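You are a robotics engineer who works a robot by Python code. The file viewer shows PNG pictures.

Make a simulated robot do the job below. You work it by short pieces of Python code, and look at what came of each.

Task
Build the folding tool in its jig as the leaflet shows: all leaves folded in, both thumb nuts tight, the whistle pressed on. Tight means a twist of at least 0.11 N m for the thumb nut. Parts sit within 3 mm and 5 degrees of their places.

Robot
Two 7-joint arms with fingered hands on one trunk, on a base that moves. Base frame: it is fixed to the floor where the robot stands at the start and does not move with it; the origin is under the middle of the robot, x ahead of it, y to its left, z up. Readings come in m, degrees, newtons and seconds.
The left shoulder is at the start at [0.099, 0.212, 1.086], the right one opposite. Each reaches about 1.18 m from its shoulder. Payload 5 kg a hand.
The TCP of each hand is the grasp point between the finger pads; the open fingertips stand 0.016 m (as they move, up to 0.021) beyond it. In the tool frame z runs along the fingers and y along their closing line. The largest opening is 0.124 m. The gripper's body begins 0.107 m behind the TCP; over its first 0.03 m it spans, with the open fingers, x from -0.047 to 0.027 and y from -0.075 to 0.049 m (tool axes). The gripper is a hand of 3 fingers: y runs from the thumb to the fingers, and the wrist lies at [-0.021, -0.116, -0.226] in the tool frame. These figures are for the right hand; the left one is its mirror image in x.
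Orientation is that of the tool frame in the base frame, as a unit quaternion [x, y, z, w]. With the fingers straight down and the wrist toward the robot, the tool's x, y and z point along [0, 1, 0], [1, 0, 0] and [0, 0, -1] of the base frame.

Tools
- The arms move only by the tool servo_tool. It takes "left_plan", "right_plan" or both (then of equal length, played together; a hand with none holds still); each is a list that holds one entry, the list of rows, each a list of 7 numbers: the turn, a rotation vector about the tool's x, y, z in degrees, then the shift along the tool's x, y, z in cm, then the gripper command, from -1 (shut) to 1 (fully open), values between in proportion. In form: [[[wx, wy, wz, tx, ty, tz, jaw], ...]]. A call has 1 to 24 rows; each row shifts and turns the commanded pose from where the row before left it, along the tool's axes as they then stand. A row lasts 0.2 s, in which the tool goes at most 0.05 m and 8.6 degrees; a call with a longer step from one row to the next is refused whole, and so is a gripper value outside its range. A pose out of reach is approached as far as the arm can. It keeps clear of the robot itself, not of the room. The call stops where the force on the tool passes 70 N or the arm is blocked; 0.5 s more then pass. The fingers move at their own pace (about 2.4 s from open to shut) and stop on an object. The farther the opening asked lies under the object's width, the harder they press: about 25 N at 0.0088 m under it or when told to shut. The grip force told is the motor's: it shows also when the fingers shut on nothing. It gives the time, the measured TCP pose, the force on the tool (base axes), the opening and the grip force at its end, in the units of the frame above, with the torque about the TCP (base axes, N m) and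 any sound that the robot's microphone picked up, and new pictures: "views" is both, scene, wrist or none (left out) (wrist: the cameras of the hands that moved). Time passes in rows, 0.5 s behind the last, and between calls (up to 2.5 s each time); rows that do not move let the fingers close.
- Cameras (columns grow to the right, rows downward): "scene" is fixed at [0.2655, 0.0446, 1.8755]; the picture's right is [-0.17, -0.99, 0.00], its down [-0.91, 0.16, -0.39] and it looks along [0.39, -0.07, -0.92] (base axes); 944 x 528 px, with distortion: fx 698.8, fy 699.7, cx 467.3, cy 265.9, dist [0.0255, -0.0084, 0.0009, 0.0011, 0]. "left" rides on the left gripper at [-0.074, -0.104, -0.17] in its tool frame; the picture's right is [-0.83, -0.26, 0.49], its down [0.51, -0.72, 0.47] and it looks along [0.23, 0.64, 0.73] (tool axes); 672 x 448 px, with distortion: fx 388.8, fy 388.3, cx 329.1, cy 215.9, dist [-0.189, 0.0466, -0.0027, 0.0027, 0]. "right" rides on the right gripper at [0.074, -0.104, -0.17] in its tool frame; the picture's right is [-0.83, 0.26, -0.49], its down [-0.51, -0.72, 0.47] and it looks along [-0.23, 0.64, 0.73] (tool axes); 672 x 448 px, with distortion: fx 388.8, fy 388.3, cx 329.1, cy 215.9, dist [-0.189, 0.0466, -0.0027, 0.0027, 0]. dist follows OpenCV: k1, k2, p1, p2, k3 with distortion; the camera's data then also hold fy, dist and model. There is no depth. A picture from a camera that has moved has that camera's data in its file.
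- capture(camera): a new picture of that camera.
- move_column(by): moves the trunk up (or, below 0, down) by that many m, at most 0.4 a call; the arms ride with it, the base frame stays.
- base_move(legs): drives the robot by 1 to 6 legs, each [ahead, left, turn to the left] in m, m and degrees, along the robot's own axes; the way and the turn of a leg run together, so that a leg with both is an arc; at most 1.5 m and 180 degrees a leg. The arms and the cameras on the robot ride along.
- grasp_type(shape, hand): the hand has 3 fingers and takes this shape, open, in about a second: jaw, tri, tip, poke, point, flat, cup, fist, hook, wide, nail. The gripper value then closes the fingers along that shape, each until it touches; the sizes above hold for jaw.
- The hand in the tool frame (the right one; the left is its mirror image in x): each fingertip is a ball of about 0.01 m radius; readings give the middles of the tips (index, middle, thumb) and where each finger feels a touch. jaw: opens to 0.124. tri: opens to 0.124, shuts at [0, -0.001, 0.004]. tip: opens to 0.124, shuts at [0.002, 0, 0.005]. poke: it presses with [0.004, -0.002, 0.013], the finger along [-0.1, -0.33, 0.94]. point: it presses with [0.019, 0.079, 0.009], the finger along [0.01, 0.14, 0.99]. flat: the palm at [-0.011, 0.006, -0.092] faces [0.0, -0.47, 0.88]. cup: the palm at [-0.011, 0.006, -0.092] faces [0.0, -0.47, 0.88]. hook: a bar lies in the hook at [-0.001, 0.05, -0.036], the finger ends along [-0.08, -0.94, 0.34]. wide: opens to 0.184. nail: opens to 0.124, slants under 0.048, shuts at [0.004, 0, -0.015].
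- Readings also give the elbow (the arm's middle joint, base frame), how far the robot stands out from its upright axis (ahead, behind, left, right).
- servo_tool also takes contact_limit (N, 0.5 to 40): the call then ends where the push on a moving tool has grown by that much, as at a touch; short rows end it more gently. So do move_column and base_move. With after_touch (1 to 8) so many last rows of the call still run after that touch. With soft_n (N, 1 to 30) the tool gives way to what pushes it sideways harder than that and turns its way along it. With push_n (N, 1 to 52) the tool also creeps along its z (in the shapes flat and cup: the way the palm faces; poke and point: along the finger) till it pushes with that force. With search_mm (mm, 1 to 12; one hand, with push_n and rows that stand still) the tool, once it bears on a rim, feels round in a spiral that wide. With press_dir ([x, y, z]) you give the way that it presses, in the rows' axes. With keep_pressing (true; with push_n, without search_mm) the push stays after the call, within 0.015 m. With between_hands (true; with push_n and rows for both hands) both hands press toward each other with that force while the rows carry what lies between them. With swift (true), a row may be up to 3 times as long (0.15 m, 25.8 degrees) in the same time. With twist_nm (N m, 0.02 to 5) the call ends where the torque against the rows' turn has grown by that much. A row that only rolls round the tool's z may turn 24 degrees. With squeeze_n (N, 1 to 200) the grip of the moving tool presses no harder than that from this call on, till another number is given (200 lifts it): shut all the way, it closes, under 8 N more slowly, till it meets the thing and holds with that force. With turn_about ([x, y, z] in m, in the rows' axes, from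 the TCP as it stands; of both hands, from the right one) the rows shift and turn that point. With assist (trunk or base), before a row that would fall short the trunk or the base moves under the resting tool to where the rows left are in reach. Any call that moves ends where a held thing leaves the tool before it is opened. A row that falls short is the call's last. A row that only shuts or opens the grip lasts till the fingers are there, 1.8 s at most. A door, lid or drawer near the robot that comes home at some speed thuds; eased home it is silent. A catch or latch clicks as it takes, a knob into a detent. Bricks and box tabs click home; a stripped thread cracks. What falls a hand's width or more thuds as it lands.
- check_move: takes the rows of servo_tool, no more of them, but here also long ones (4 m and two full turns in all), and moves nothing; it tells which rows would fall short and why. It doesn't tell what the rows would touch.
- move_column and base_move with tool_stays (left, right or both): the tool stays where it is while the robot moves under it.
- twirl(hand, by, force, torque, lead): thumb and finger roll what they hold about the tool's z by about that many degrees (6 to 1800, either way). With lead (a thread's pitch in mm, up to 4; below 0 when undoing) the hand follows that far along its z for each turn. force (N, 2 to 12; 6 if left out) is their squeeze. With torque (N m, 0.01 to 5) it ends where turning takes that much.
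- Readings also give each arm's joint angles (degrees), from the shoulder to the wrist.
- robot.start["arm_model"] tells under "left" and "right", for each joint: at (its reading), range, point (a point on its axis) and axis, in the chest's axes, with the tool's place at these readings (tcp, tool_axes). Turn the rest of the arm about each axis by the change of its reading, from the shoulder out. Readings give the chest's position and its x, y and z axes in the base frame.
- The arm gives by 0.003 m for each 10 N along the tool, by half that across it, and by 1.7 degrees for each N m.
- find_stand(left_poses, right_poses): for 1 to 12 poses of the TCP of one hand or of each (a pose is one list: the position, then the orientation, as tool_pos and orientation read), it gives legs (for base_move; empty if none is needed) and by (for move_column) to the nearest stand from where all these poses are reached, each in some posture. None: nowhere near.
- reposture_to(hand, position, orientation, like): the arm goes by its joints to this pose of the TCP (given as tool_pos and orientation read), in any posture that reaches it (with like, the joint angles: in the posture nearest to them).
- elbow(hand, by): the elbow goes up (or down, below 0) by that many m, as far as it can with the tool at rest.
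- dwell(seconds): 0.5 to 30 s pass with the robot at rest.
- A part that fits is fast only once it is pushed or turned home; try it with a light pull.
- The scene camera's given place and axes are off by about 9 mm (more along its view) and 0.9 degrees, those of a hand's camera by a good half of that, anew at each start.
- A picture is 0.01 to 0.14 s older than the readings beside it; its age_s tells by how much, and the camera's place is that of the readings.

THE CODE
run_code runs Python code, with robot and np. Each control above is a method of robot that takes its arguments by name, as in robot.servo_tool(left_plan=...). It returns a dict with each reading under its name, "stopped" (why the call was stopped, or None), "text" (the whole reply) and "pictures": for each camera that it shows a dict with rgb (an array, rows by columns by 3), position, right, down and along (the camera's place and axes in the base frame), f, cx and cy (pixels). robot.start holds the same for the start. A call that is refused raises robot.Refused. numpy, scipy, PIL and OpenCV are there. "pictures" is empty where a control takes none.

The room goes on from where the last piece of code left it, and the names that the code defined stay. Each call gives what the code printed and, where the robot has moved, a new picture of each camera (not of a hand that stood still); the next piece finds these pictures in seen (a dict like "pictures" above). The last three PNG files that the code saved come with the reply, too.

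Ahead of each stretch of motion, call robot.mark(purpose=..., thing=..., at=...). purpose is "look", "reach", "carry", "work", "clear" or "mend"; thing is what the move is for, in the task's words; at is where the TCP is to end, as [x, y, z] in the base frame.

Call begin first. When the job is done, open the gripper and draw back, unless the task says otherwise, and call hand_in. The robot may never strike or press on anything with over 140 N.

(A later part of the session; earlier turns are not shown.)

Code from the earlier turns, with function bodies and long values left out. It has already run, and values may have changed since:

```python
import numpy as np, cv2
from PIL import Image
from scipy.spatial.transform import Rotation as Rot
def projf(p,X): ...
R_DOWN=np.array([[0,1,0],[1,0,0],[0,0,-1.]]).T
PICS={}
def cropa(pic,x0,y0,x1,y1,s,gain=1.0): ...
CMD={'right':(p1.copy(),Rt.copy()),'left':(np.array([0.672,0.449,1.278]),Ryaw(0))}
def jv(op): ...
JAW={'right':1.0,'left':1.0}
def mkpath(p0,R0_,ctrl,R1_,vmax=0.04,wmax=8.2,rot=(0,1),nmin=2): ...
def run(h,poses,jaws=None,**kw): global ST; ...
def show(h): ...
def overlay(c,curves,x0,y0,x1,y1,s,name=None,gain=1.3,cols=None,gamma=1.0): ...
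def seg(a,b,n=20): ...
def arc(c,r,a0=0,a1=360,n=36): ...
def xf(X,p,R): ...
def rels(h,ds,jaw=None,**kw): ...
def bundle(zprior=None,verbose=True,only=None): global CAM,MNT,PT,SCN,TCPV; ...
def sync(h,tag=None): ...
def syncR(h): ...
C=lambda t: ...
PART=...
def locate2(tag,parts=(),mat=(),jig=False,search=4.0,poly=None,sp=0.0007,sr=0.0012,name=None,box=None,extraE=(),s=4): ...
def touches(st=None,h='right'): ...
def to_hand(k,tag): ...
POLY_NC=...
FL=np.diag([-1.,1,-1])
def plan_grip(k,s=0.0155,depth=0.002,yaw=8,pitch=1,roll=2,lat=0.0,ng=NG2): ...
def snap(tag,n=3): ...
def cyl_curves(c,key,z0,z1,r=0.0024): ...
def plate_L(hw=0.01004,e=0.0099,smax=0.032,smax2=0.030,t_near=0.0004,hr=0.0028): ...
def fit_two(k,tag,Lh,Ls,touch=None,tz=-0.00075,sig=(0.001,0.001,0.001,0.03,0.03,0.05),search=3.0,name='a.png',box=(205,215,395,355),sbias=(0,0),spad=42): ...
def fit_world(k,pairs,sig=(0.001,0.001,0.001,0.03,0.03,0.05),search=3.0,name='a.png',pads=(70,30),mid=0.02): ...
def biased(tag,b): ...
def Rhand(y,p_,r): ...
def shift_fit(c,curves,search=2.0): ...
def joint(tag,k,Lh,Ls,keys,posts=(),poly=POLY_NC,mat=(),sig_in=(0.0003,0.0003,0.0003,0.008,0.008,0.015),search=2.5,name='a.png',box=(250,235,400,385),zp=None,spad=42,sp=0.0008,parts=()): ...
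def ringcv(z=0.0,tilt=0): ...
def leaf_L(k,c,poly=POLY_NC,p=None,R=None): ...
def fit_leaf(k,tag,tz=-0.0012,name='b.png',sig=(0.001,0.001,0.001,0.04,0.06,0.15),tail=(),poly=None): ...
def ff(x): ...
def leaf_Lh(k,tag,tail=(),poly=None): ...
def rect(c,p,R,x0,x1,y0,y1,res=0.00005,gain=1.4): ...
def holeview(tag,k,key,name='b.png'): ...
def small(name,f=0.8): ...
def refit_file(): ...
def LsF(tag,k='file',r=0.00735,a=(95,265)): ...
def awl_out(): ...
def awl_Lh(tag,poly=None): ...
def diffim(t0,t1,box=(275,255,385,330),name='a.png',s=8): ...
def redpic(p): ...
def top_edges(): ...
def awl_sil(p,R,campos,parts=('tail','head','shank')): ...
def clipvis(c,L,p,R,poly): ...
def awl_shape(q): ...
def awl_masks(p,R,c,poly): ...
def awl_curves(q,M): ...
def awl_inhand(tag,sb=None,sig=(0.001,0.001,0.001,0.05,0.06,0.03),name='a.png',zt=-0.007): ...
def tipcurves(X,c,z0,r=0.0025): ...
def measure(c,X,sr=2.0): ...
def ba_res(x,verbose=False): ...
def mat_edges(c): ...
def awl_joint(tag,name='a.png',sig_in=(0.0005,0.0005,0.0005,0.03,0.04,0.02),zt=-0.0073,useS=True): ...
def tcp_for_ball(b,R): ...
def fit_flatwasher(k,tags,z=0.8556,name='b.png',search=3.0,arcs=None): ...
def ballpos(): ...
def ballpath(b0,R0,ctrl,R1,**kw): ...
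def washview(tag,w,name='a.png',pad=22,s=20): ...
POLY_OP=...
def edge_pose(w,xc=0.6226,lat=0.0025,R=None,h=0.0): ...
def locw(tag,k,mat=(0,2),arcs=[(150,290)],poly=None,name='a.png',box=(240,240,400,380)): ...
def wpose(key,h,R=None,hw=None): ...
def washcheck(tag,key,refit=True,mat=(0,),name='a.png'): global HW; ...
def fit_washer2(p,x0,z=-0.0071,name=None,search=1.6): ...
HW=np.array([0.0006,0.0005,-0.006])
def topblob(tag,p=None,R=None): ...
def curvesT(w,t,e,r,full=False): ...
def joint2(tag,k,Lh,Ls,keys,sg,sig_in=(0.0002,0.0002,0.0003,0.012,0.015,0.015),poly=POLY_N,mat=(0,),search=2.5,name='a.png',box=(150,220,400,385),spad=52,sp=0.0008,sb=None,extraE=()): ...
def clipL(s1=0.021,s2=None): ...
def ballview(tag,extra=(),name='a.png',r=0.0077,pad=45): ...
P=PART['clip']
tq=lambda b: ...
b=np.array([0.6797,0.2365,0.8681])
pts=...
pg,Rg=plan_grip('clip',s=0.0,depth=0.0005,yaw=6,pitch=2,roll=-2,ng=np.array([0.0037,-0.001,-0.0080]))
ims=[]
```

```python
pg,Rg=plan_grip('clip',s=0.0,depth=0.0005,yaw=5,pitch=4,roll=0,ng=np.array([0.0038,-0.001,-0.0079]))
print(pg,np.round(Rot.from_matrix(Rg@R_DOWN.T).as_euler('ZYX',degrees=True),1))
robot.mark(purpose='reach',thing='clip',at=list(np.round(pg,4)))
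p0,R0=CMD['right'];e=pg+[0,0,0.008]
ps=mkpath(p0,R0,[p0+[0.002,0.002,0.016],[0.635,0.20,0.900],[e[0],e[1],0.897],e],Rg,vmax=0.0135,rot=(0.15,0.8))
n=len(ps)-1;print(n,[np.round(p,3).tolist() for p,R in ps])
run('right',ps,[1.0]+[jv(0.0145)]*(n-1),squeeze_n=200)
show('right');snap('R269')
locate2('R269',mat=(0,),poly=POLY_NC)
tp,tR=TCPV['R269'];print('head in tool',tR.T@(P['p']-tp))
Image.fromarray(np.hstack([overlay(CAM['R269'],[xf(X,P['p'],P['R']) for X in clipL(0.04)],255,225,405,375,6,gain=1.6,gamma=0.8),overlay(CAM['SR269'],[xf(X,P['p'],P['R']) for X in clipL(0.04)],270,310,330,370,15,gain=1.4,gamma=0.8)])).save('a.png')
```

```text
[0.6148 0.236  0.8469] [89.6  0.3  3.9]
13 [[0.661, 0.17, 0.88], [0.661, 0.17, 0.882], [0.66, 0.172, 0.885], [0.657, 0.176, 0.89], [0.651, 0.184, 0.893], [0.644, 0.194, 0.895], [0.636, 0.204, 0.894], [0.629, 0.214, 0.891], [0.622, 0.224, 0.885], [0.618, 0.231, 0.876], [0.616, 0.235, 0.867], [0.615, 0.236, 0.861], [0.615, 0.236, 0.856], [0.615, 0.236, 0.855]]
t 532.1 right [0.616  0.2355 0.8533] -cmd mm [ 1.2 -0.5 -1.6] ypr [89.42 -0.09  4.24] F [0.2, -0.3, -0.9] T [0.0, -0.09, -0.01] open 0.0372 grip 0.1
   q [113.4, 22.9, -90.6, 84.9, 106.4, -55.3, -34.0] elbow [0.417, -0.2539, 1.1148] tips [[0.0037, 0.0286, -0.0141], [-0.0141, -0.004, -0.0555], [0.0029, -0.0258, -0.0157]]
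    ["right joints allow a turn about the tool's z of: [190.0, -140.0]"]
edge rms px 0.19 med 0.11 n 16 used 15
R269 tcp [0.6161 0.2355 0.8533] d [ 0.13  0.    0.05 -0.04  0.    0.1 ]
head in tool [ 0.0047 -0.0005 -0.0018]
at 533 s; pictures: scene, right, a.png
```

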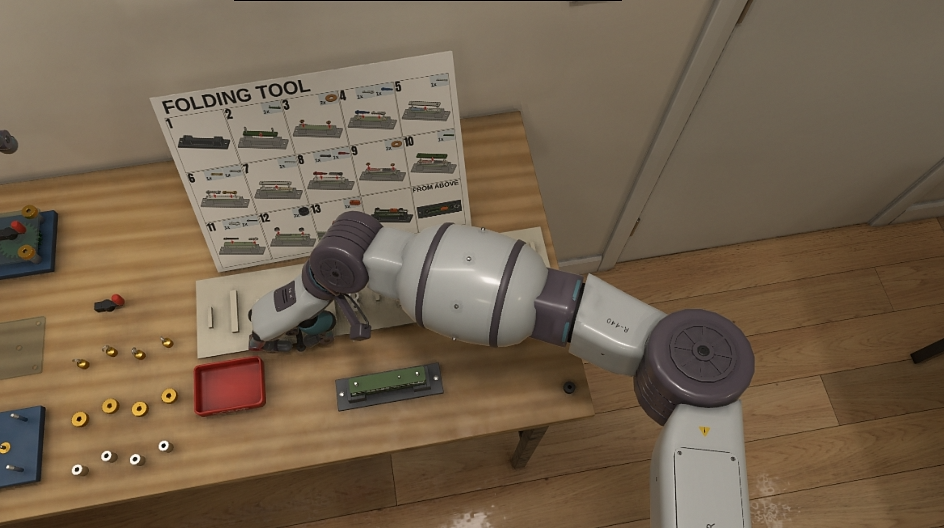

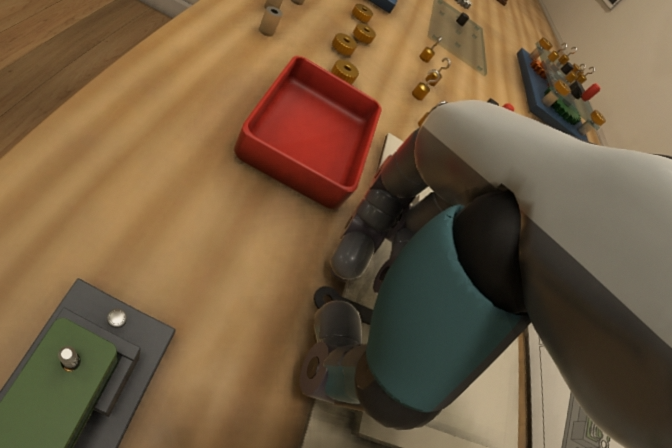

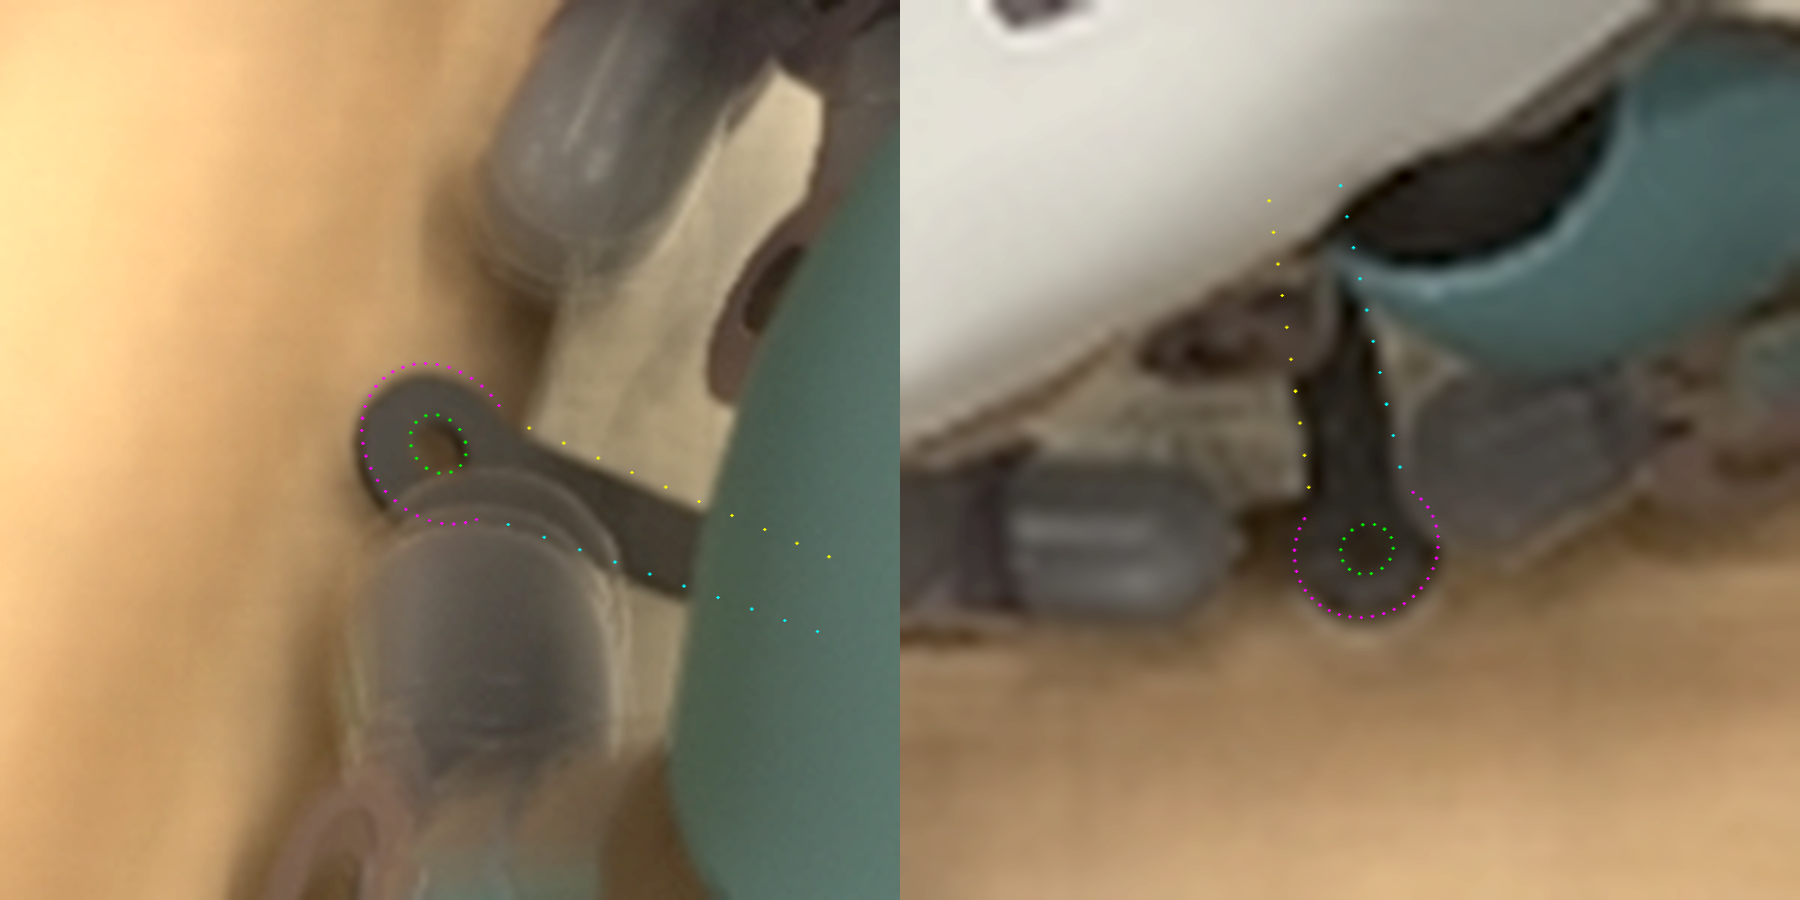

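```python
ST=robot.dwell(seconds=0.5);show('right');snap('R270')
def clipE(P,tag,s1=0.02):
    return [xf(X,P['p'],P['R']) for X in [arc([0,0,0],0.0074,50,150,12),arc([0,0,-0.001],0.0074,170,230,8),seg([0.008,0.0047,0],[s1,0.0043,0],8),arc([0,0,0],0.0027,-20,120,6)]]
locate2('R270',mat=(0,),jig=True,poly=POLY_NC,extraE=clipE(P,'R270'),name='b.png',box=(30,200,430,448),s=4)
tp,tR=TCPV['R270'];print('head in tool',tR.T@(P['p']-tp))
Image.fromarray(np.hstack([overlay(CAM['R270'],[xf(X,P['p'],P['R']) for X in clipL(0.04)],255,225,405,375,6,gain=1.6,gamma=0.8),overlay(CAM['SR270'],[xf(X,P['p'],P['R']) for X in clipL(0.04)],270,310,330,370,15,gain=1.4,gamma=0.8)])).save('a.png')
```

```text
t 533.2 right [0.6156 0.2358 0.8537] -cmd mm [ 0.8 -0.2 -1.2] ypr [89.55  0.13  4.13] F [0.5, 0.2, 0.3] T [0.01, -0.05, -0.01] open 0.0144 grip 0.1
   q [113.5, 22.8, -90.8, 84.9, 106.3, -55.5, -33.8] elbow [0.4164, -0.2506, 1.1168] tips [[0.0047, 0.0175, -0.0152], [-0.0133, -0.0047, -0.0571], [0.0032, -0.018, -0.0166]]
    ['left_mean force: [-0.09, -0.07, 0.22]', 'right_mean force: [0.26, 0.04, 0.35]']
edge rms px 0.16 med 0.10 n 116 used 116
R270 tcp [0.616  0.2357 0.8543] d [ 0.43 -0.06  0.55 -0.05  0.08 -0.01]
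head in tool [ 0.0045 -0.0008 -0.0009]
at 533 s; pictures: scene, right, b.png, a.png
```

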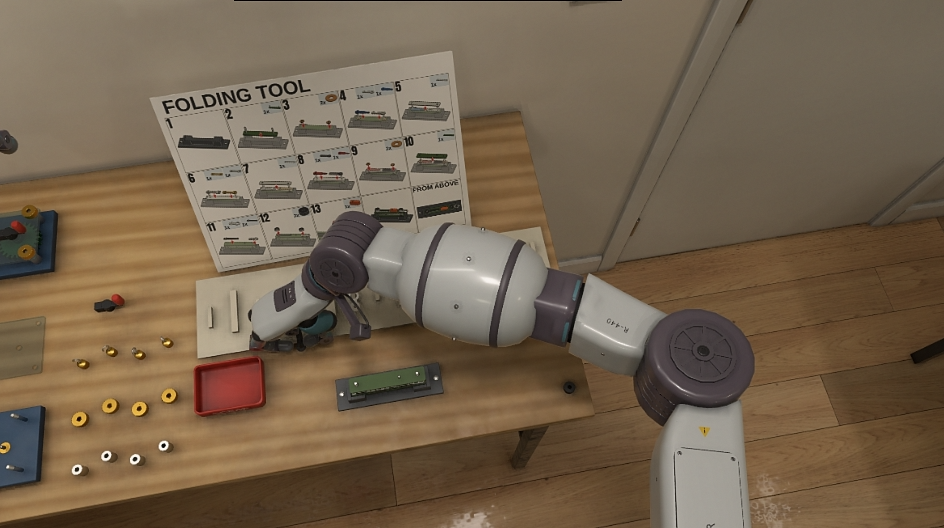

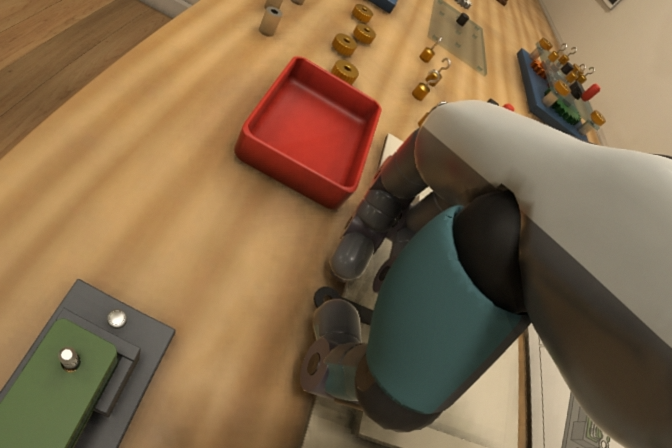

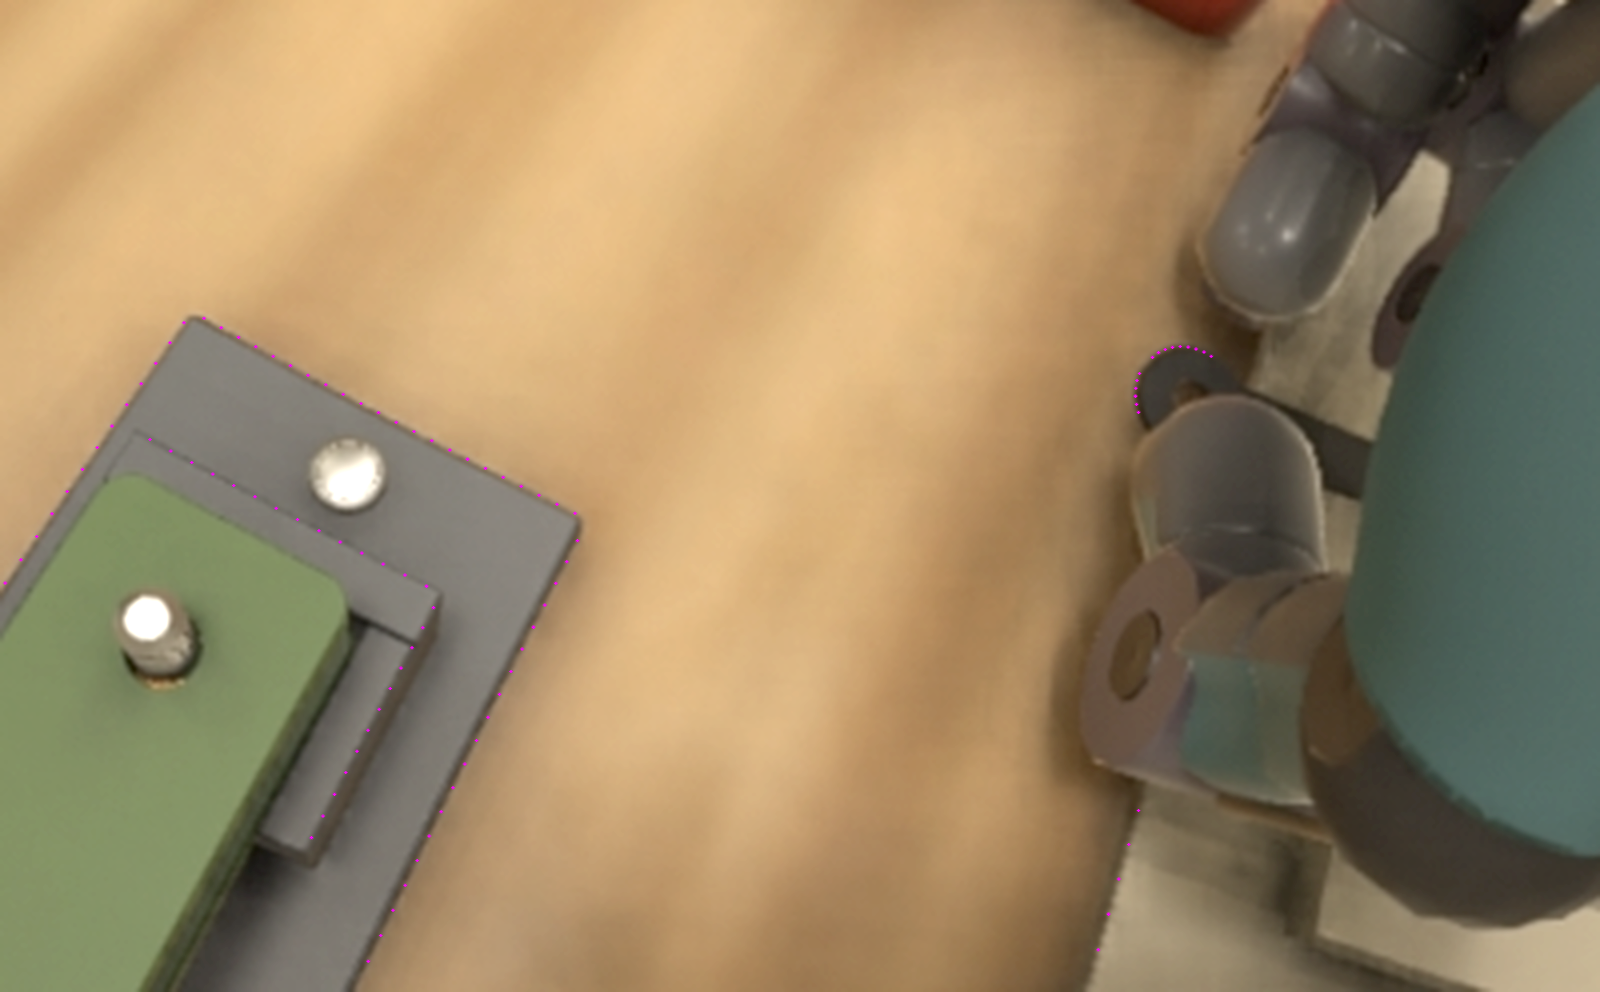

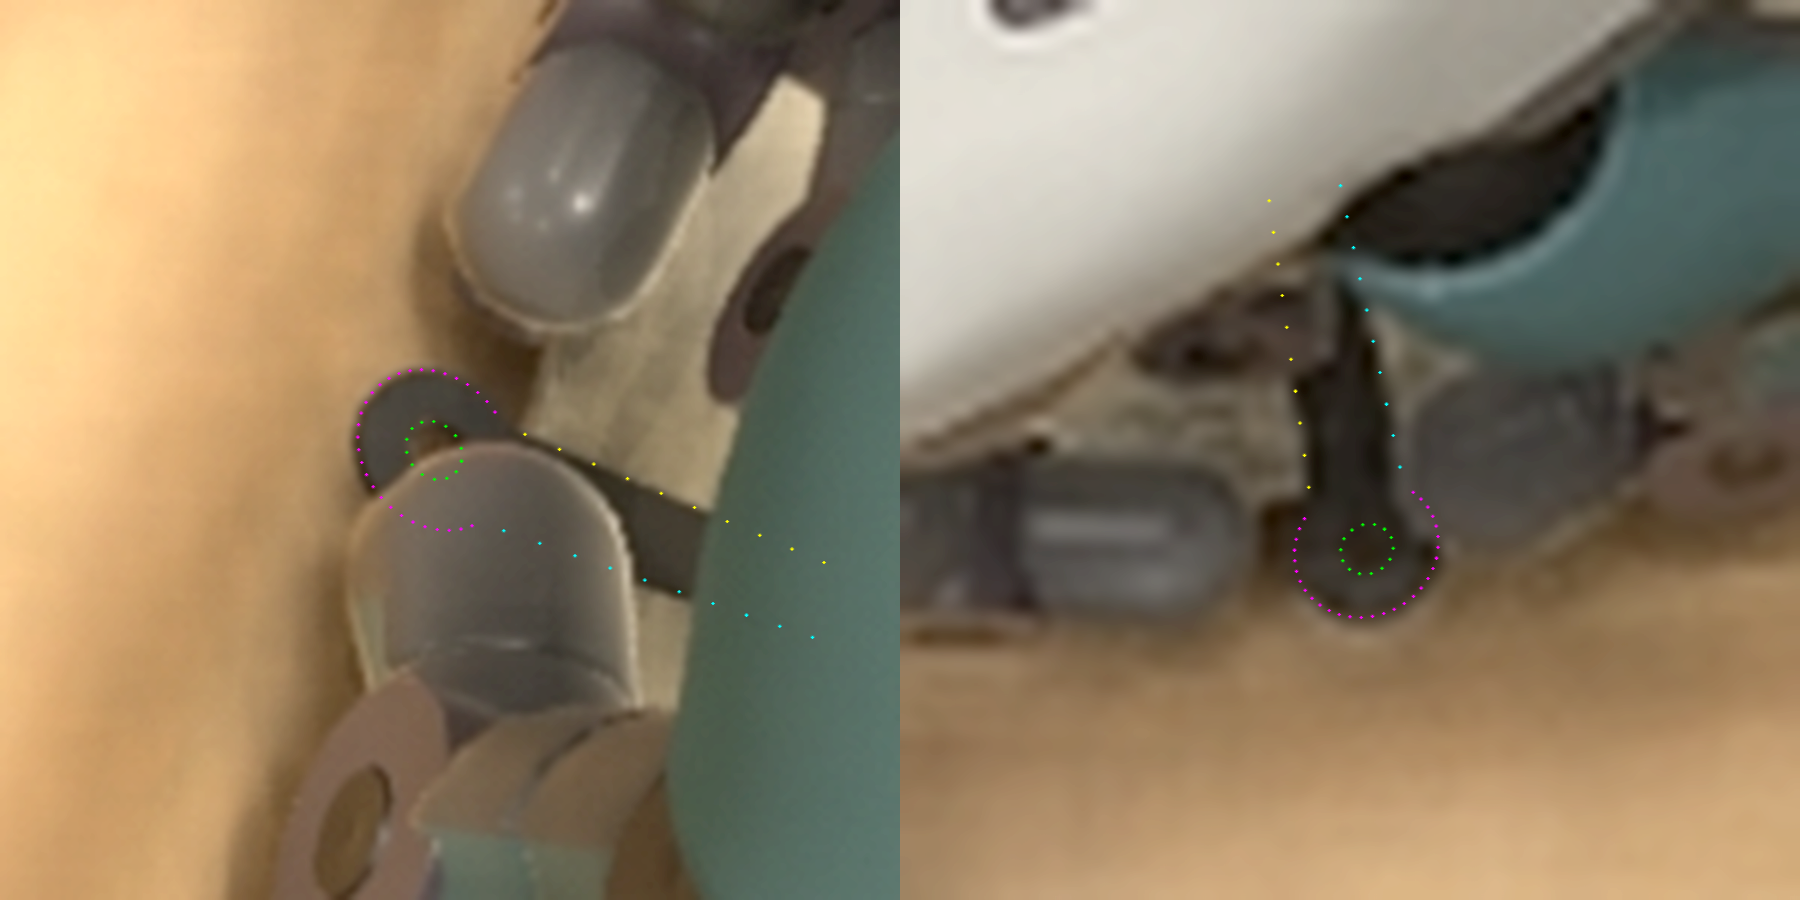

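```python
tp,tR=TCPV['R270'];tgt=P['p']-tR@np.array([0.0038,-0.0008,-0.0080]);D=tgt-tp;print(D)
sync('right');syncR('right')
rels('right',[D*[f**0.5,f**0.5,f] for f in (0.25,0.55,0.8,0.95,1.0)],contact_limit=2.0,squeeze_n=6)
show('right');snap('R271');print(touches())
locate2('R271',mat=(0,),jig=True,poly=POLY_NC)
def clipnear(tag,name='a.png'):
    Image.fromarray(np.hstack([overlay(CAM[tag],[xf(X,P['p'],P['R']) for X in clipL(0.04)],280,240,400,360,7,gain=1.8,gamma=0.8)[:840],cv2.resize(overlay(CAM['S'+tag],[xf(X,P['p'],P['R']) for X in clipL(0.04)],*(lambda u,v:(u-28,v-32,u+28,v+24))(*np.round(projf(CAM['S'+tag],P['p'])[0]).astype(int)),15,gain=1.4,gamma=0.8),(840,840))])).save(name)
tp,tR=TCPV['R271'];print('head in tool',tR.T@(P['p']-tp));clipnear('R271')
```

```text
[-0.0013  0.     -0.007 ]
t 534.4 right [0.6131 0.235  0.8481] -cmd mm [-1.2 -0.8  1.4] ypr [89.55  0.13  4.13] F [-0.4, -0.1, -0.4] T [0.02, -0.02, -0.05] open 0.0144 grip 0.1
   q [113.0, 23.0, -90.9, 85.1, 105.8, -55.1, -33.8] elbow [0.4175, -0.252, 1.1112] tips [[0.0048, 0.0167, -0.014], [-0.0137, -0.0037, -0.0567], [0.0032, -0.018, -0.0166]]
    ["right joints allow a turn about the tool's z of: [190.0, -140.0]"]
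[None, None, None]
edge rms px 0.17 med 0.12 n 99 used 99
R271 tcp [0.6136 0.2349 0.8469] d [ 0.53 -0.13 -1.23 -0.06  0.1  -0.02]
head in tool [ 0.0027  0.0001 -0.0085]
at 534 s; pictures: scene, right, a.png
```

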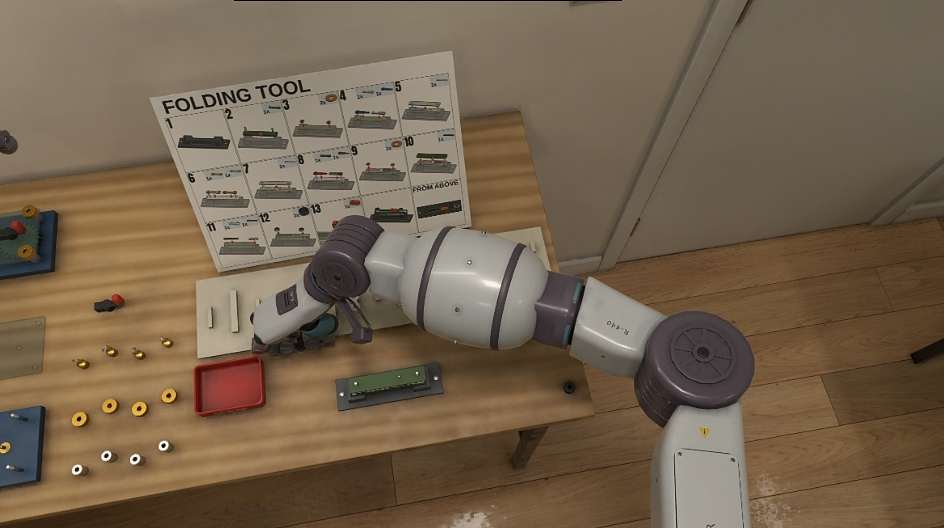

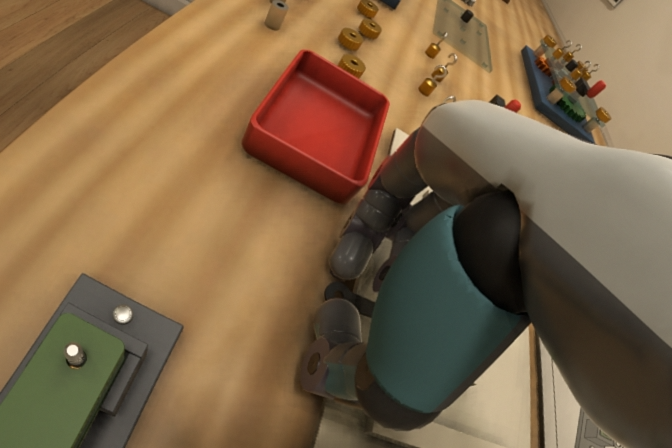

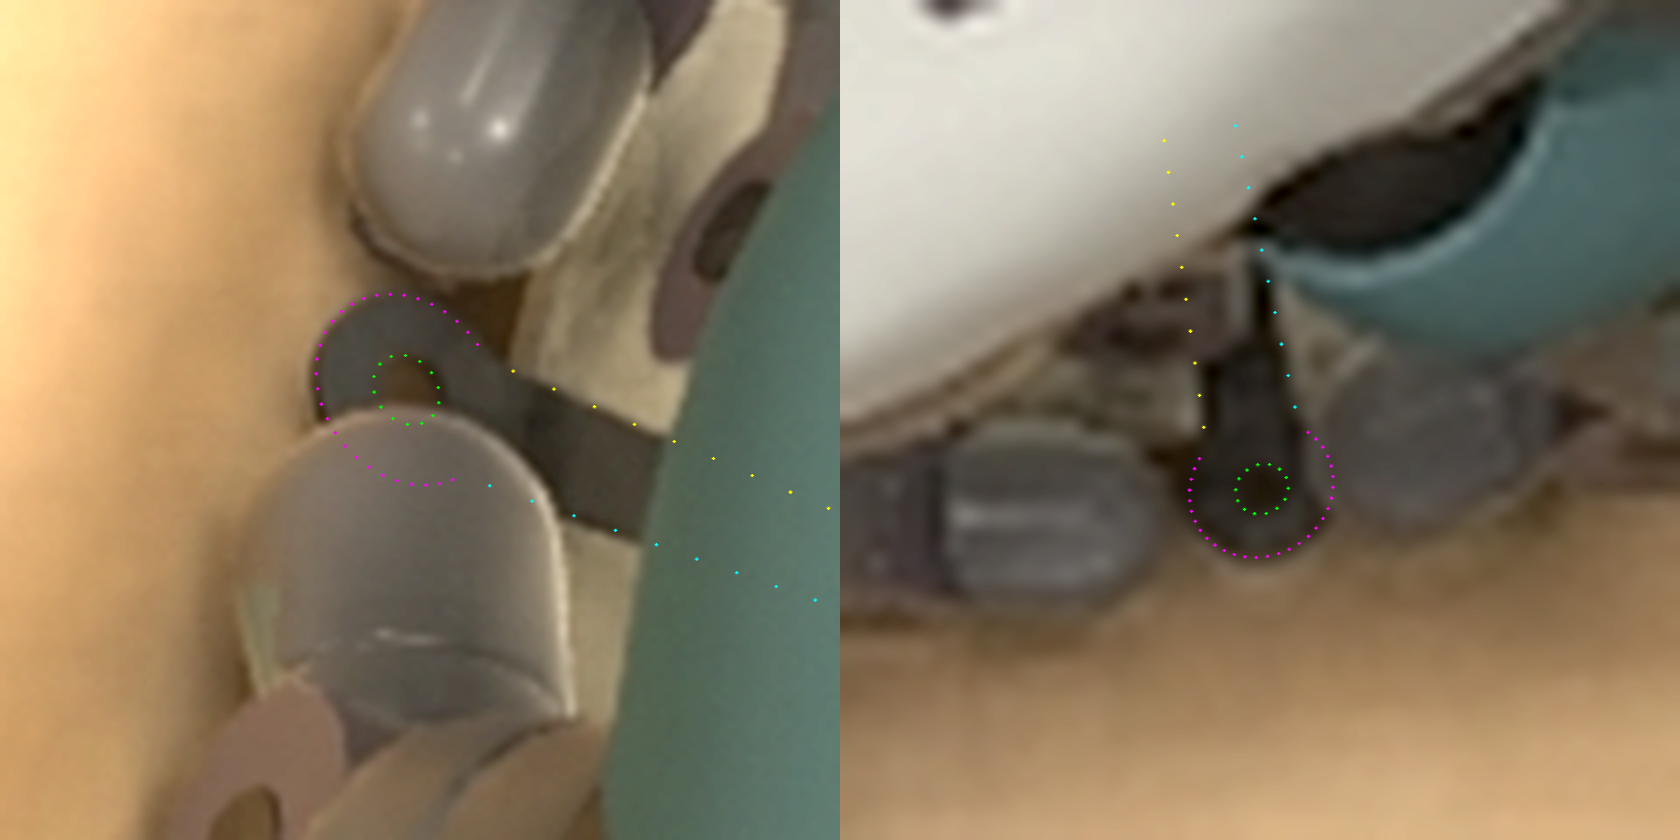

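```python
sync('right')
d=(0.0011,0.0006,0.0)
rels('right',[d,d,d,d],[JAW['right'],-1,-1,-1],squeeze_n=6)
show('right');snap('R272');print(touches())
locate2('R272',mat=(0,),jig=True,poly=POLY_NC)
tp,tR=TCPV['R272'];print('head in tool',tR.T@(P['p']-tp));clipnear('R272')
```

```text
t 535.9 right [0.6142 0.2364 0.8477] -cmd mm [ 0.   0.8 -0.4] ypr [89.55  0.13  4.13] F [-1.5, -0.6, 1.5] T [-0.01, 0.0, -0.03] open 0.0063 grip 5.0
   q [113.0, 22.9, -90.8, 84.9, 105.9, -55.2, -33.9] elbow [0.4164, -0.2529, 1.1122] tips [[0.0061, 0.0124, -0.0132], [-0.0125, -0.0043, -0.0651], [0.0034, -0.0148, -0.0166]]
    ['left_mean force: [-0.01, 0.18, -0.03]', 'right_mean force: [-0.01, -0.2, 1.07]', 'right_touch: [[0.0057, 0.0064, -0.0065], -, [0.0043, -0.0078, -0.008]]', "right joints allow a turn about the tool's z of: [190.0, -140.0]"]
[array([ 0.0057,  0.0064, -0.0065]), None, array([ 0.0043, -0.0078, -0.008 ])]
edge rms px 0.16 med 0.11 n 97 used 97
R272 tcp [0.6148 0.2356 0.8474] d [ 0.56 -0.82 -0.34 -0.04  0.08 -0.03]
head in tool [ 0.0038 -0.0006 -0.0079]
at 536 s; pictures: scene, right, a.png
```

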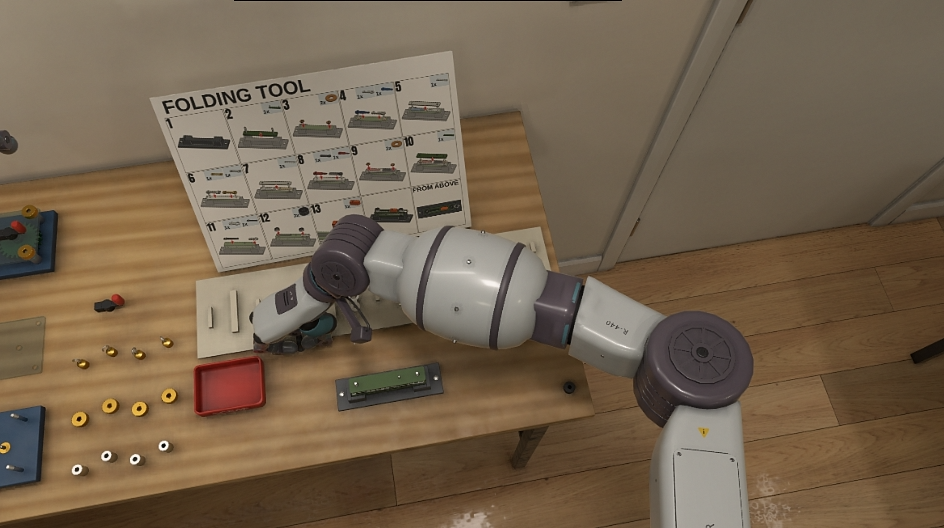

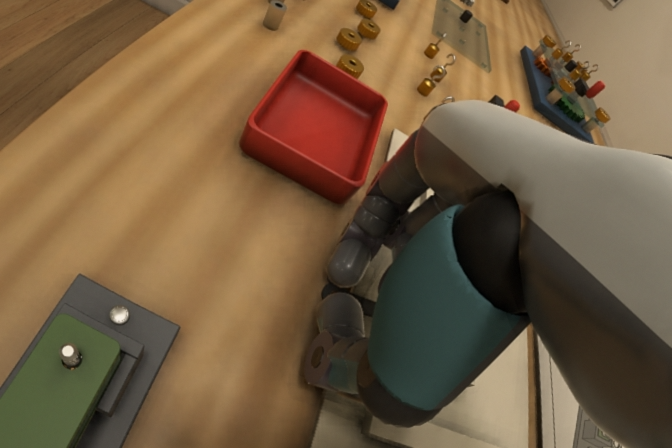

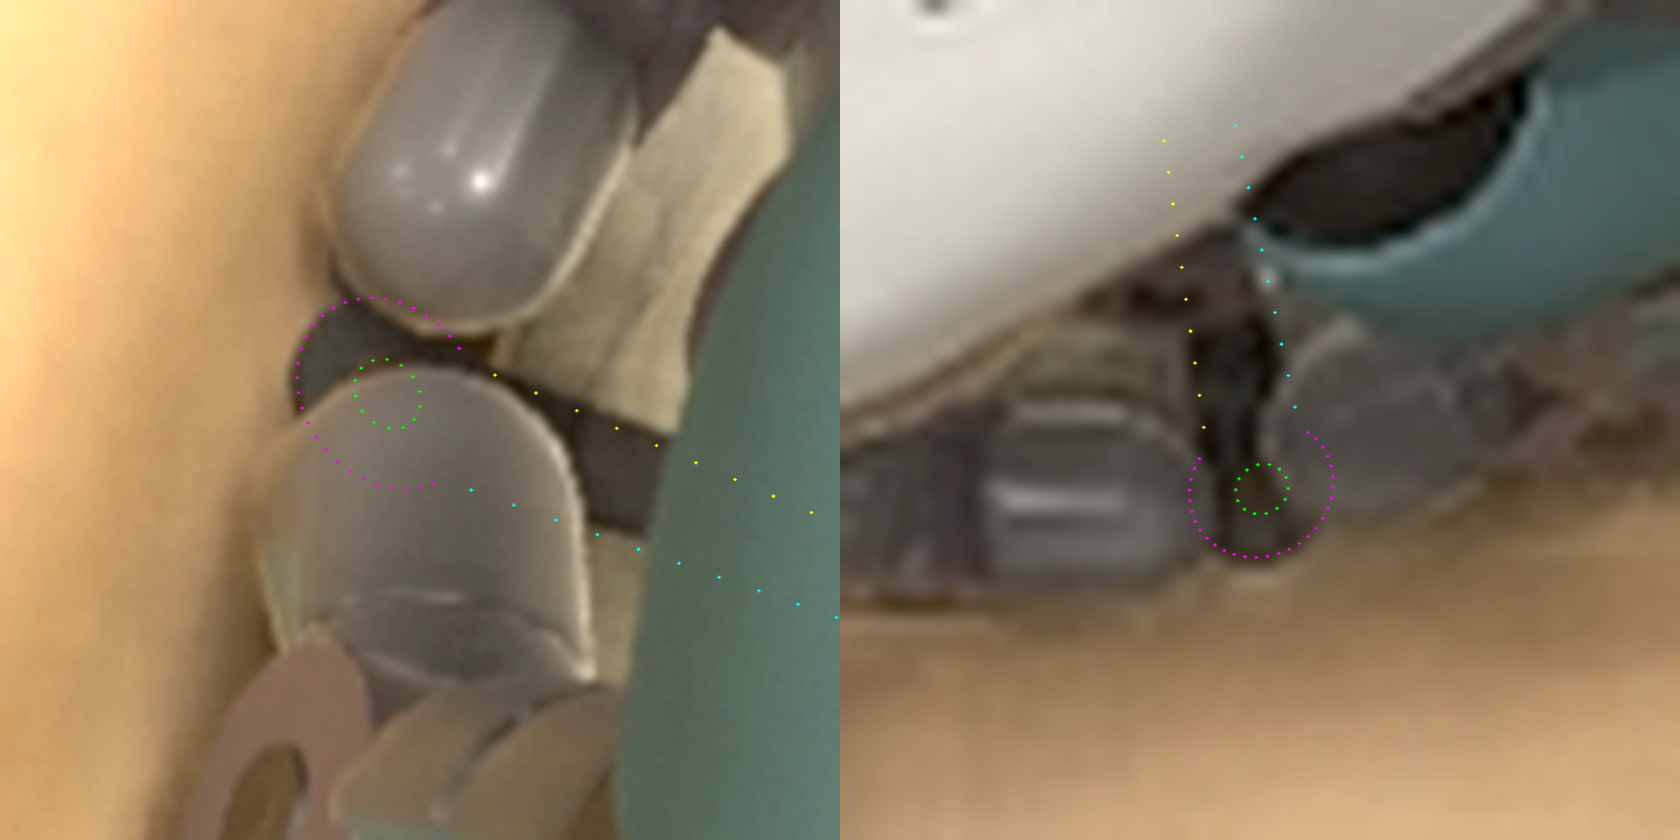

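```python
robot.mark(purpose='carry',thing='clip',at=[0.527,0.149,0.887])
rels('right',[(0,0,0.0012),(0,0,0.0035),(0,0,0.006),(0,0,0.008)])
snap('R273');print(touches(),ST['right_opening'])
ST=robot.dwell(seconds=1.0);snap('R274');show('right')
diffim('R273','R274',box=(300,255,395,335),s=8)
diffim('R272','R274',box=(300,255,395,335),s=8,name='b.png')
```

```text
[array([ 0.003 ,  0.0063, -0.0069]), None, array([ 0.0045, -0.0083, -0.008 ])] 0.006
t 538.1 right [0.6159 0.2364 0.8547] -cmd mm [ 1.7  0.8 -1.4] ypr [89.55  0.13  4.13] F [0.2, 0.8, 0.3] T [-0.01, 0.0, 0.0] open 0.006 grip 5.2
   q [113.5, 22.8, -91.0, 84.7, 106.5, -55.3, -34.0] elbow [0.4163, -0.252, 1.1188] tips [[0.0061, 0.0124, -0.0132], [-0.0134, -0.0041, -0.0678], [0.003, -0.0144, -0.0165]]
    ['left_mean force: [0.12, 0.02, -0.06]', 'right_mean force: [-0.1, 0.01, 0.01]', 'right_touch: [[0.0027, 0.0079, -0.0076], -, [0.0044, -0.008, -0.0085]]']
at 538 s; pictures: scene, right, a.png, b.png
```

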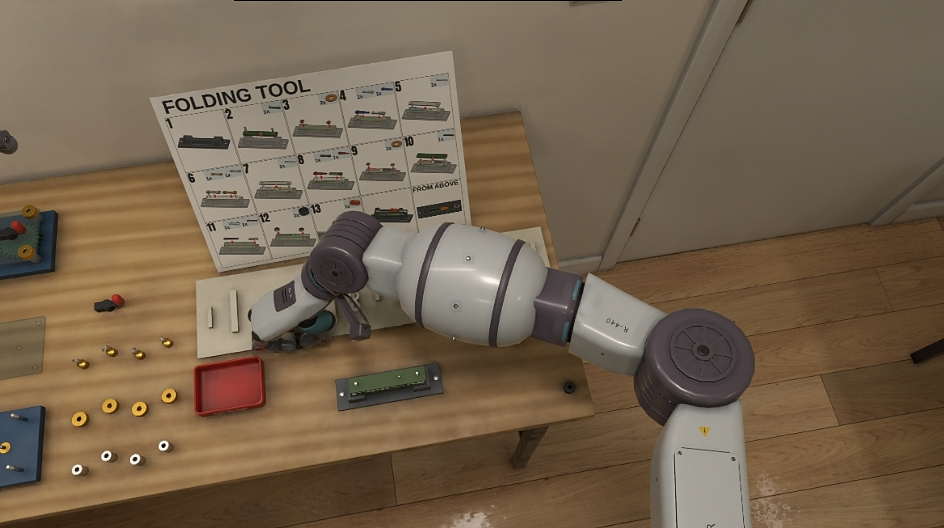

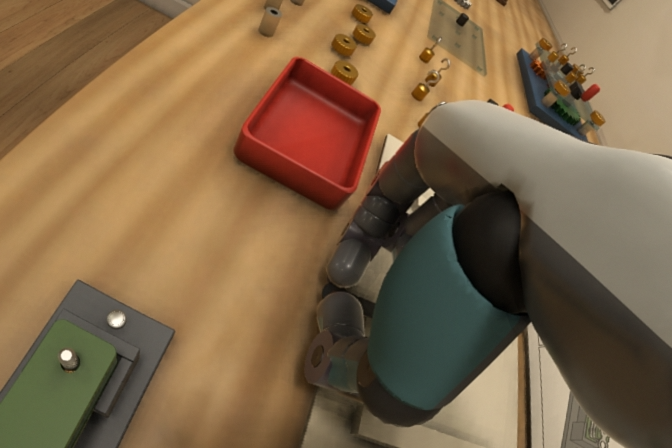

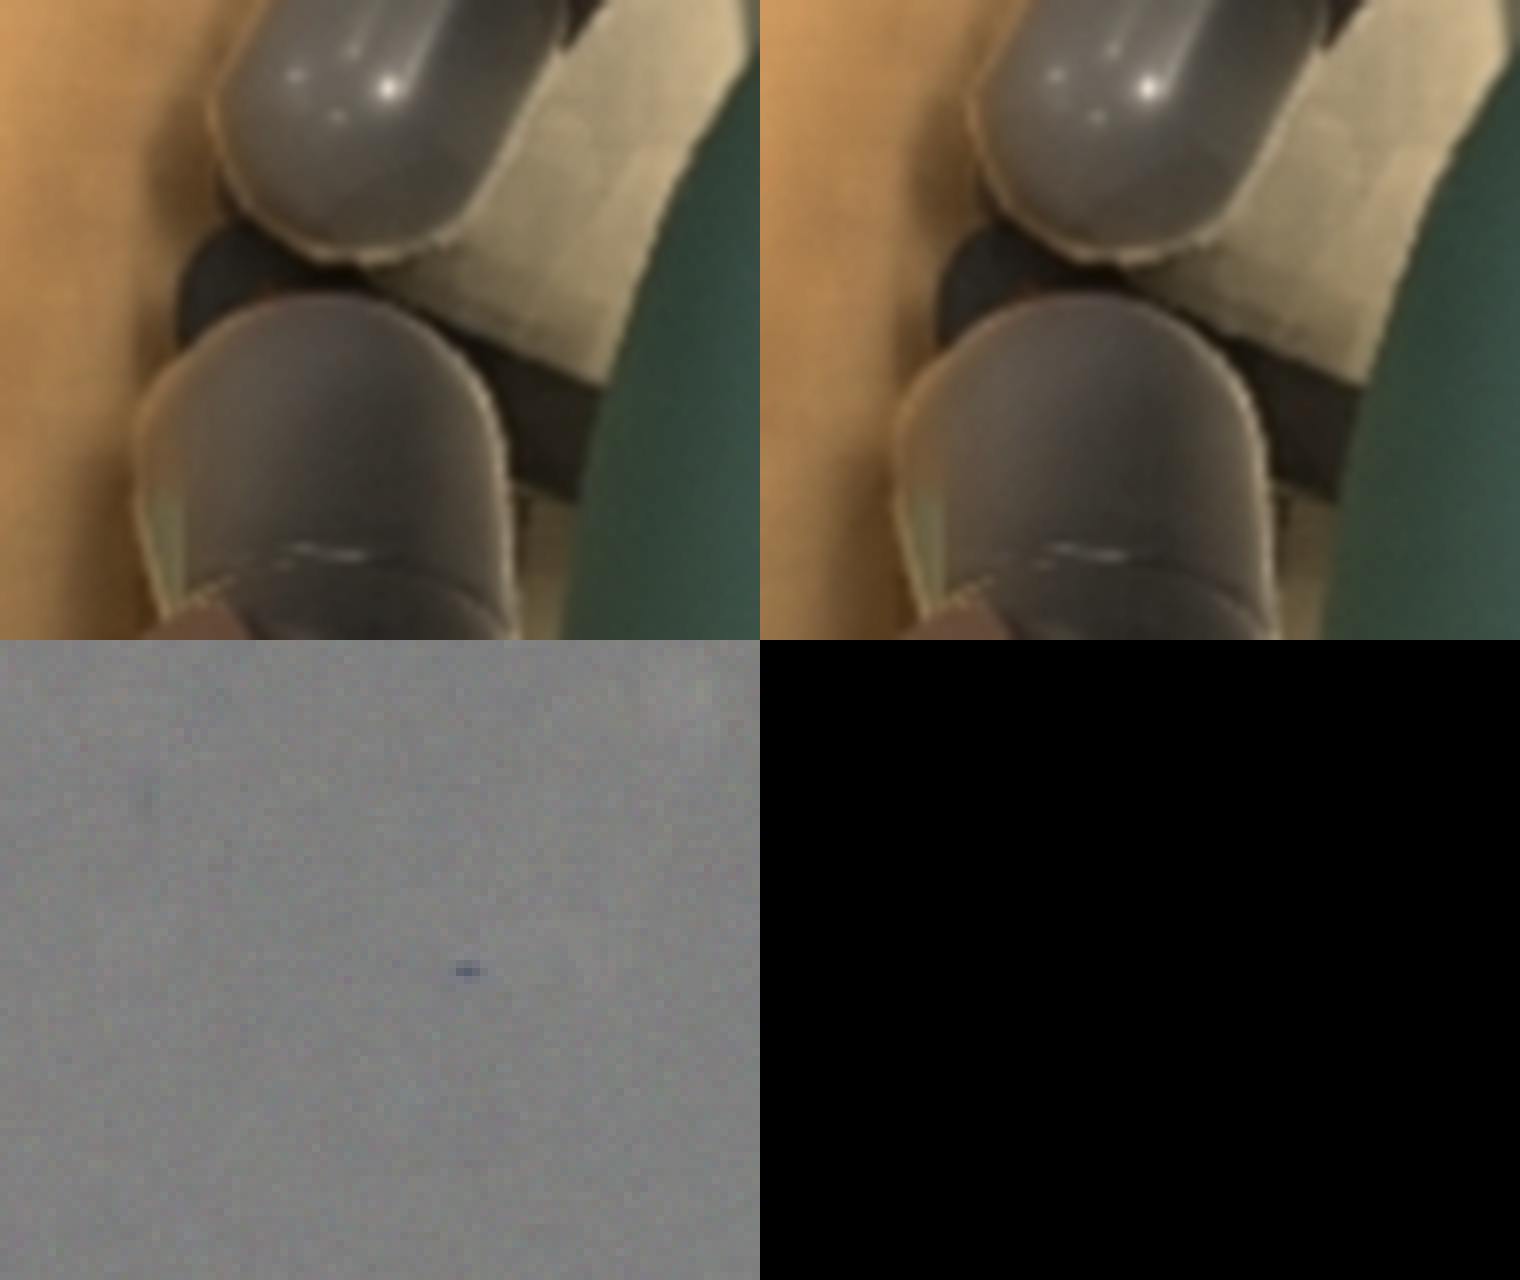

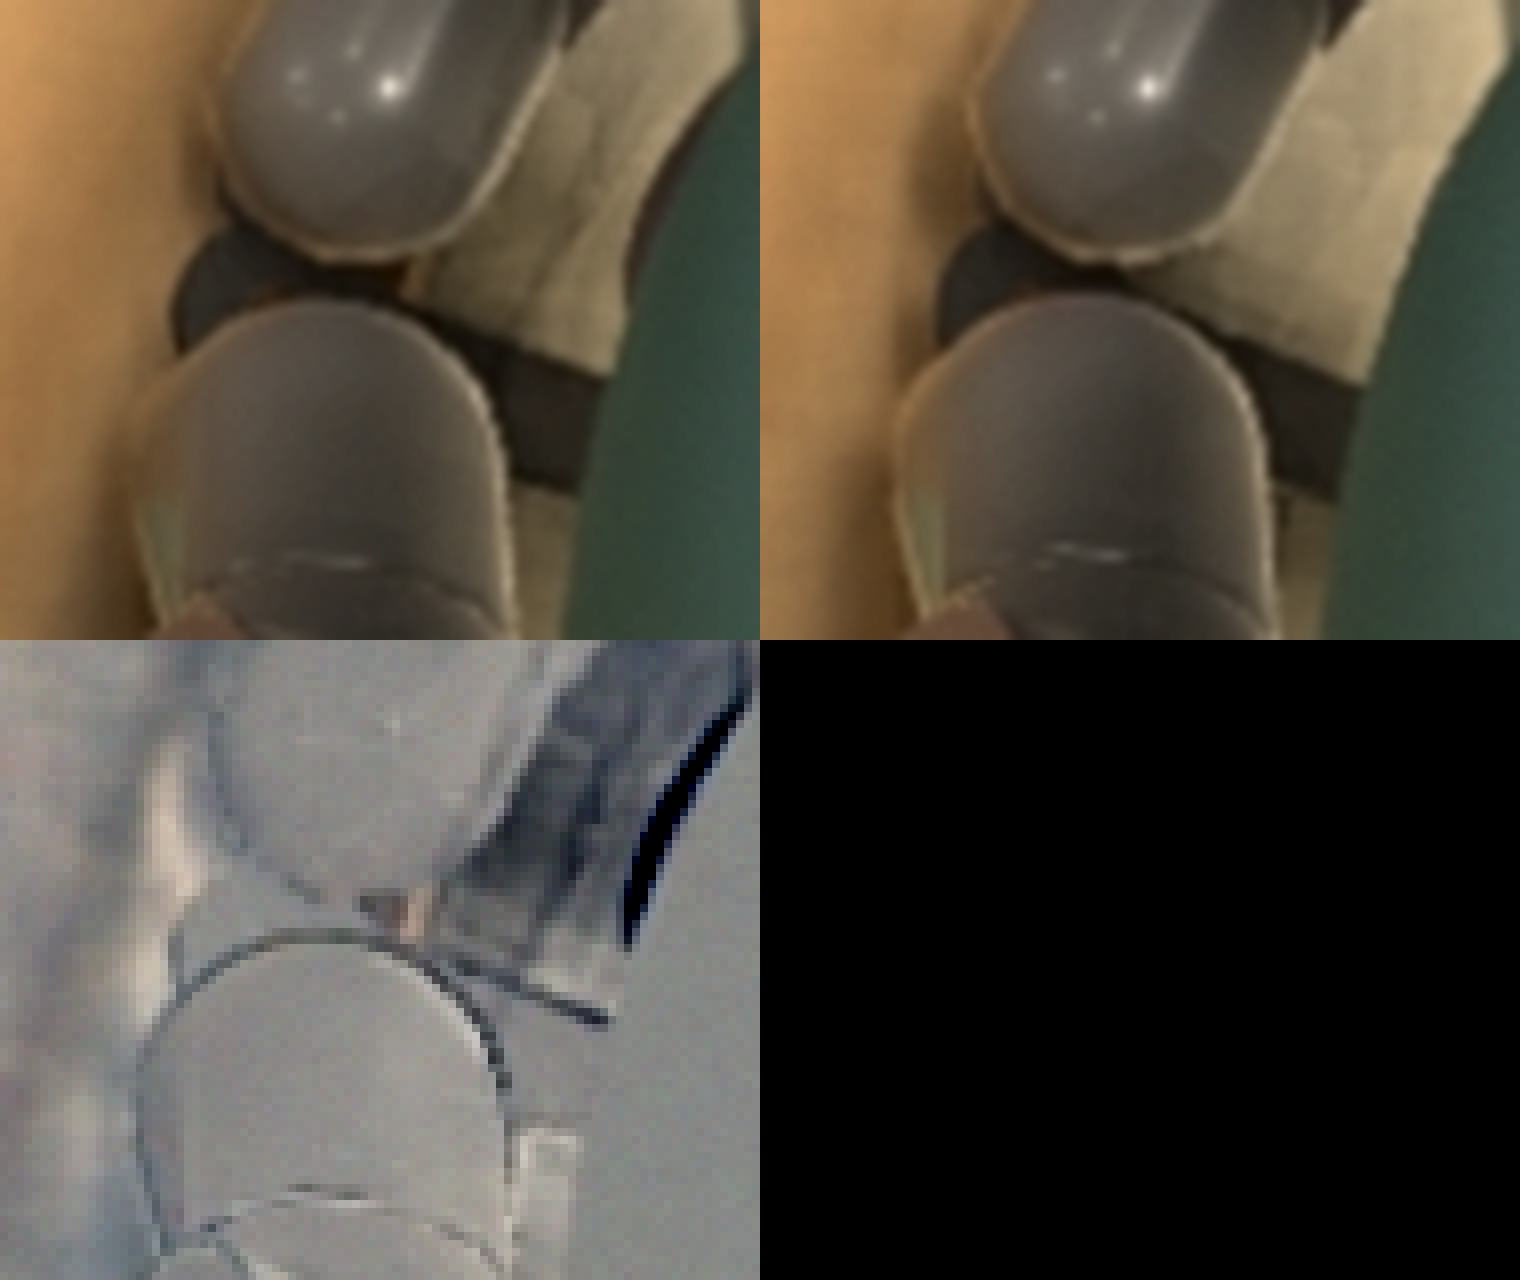

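```python
to_hand('clip','R272')
locate2('R274',mat=(0,),jig=True,poly=POLY_NC)
hw=lambda s:0.0047-(s-0.008)*0.001/0.032
LhC=[arc([0,0,-0.0003],0.0074,105,150,8),arc([0,0,-0.001],0.0074,150,188,8),seg([0.010,hw(0.01),0],[0.023,hw(0.023),0],10),seg([0.0185,-hw(0.0185),-0.001],[0.0235,-hw(0.0235),-0.001],6)]
LsC=[arc([0,0,-0.0005],0.0074,150,210,8),seg([0.011,hw(0.011),-0.0005],[0.018,hw(0.018),-0.0005],5)]
fit_two('clip','R274',LhC,LsC,touch=None,sig=(0.0005,0.0004,0.0003,0.02,0.03,0.05),search=2,box=(290,245,400,345),spad=25)
```

```text
edge rms px 0.16 med 0.11 n 102 used 102
R274 tcp [0.6161 0.2359 0.8546] d [ 0.23 -0.46 -0.07 -0.05  0.09 -0.03]
edge rms px 0.21 med 0.16 n 45 used 42
clip hole in tool [ 0.0038 -0.0003 -0.0079] ypr [ 5.74 -4.27 -0.73]
at 538 s; pictures: a.png
```

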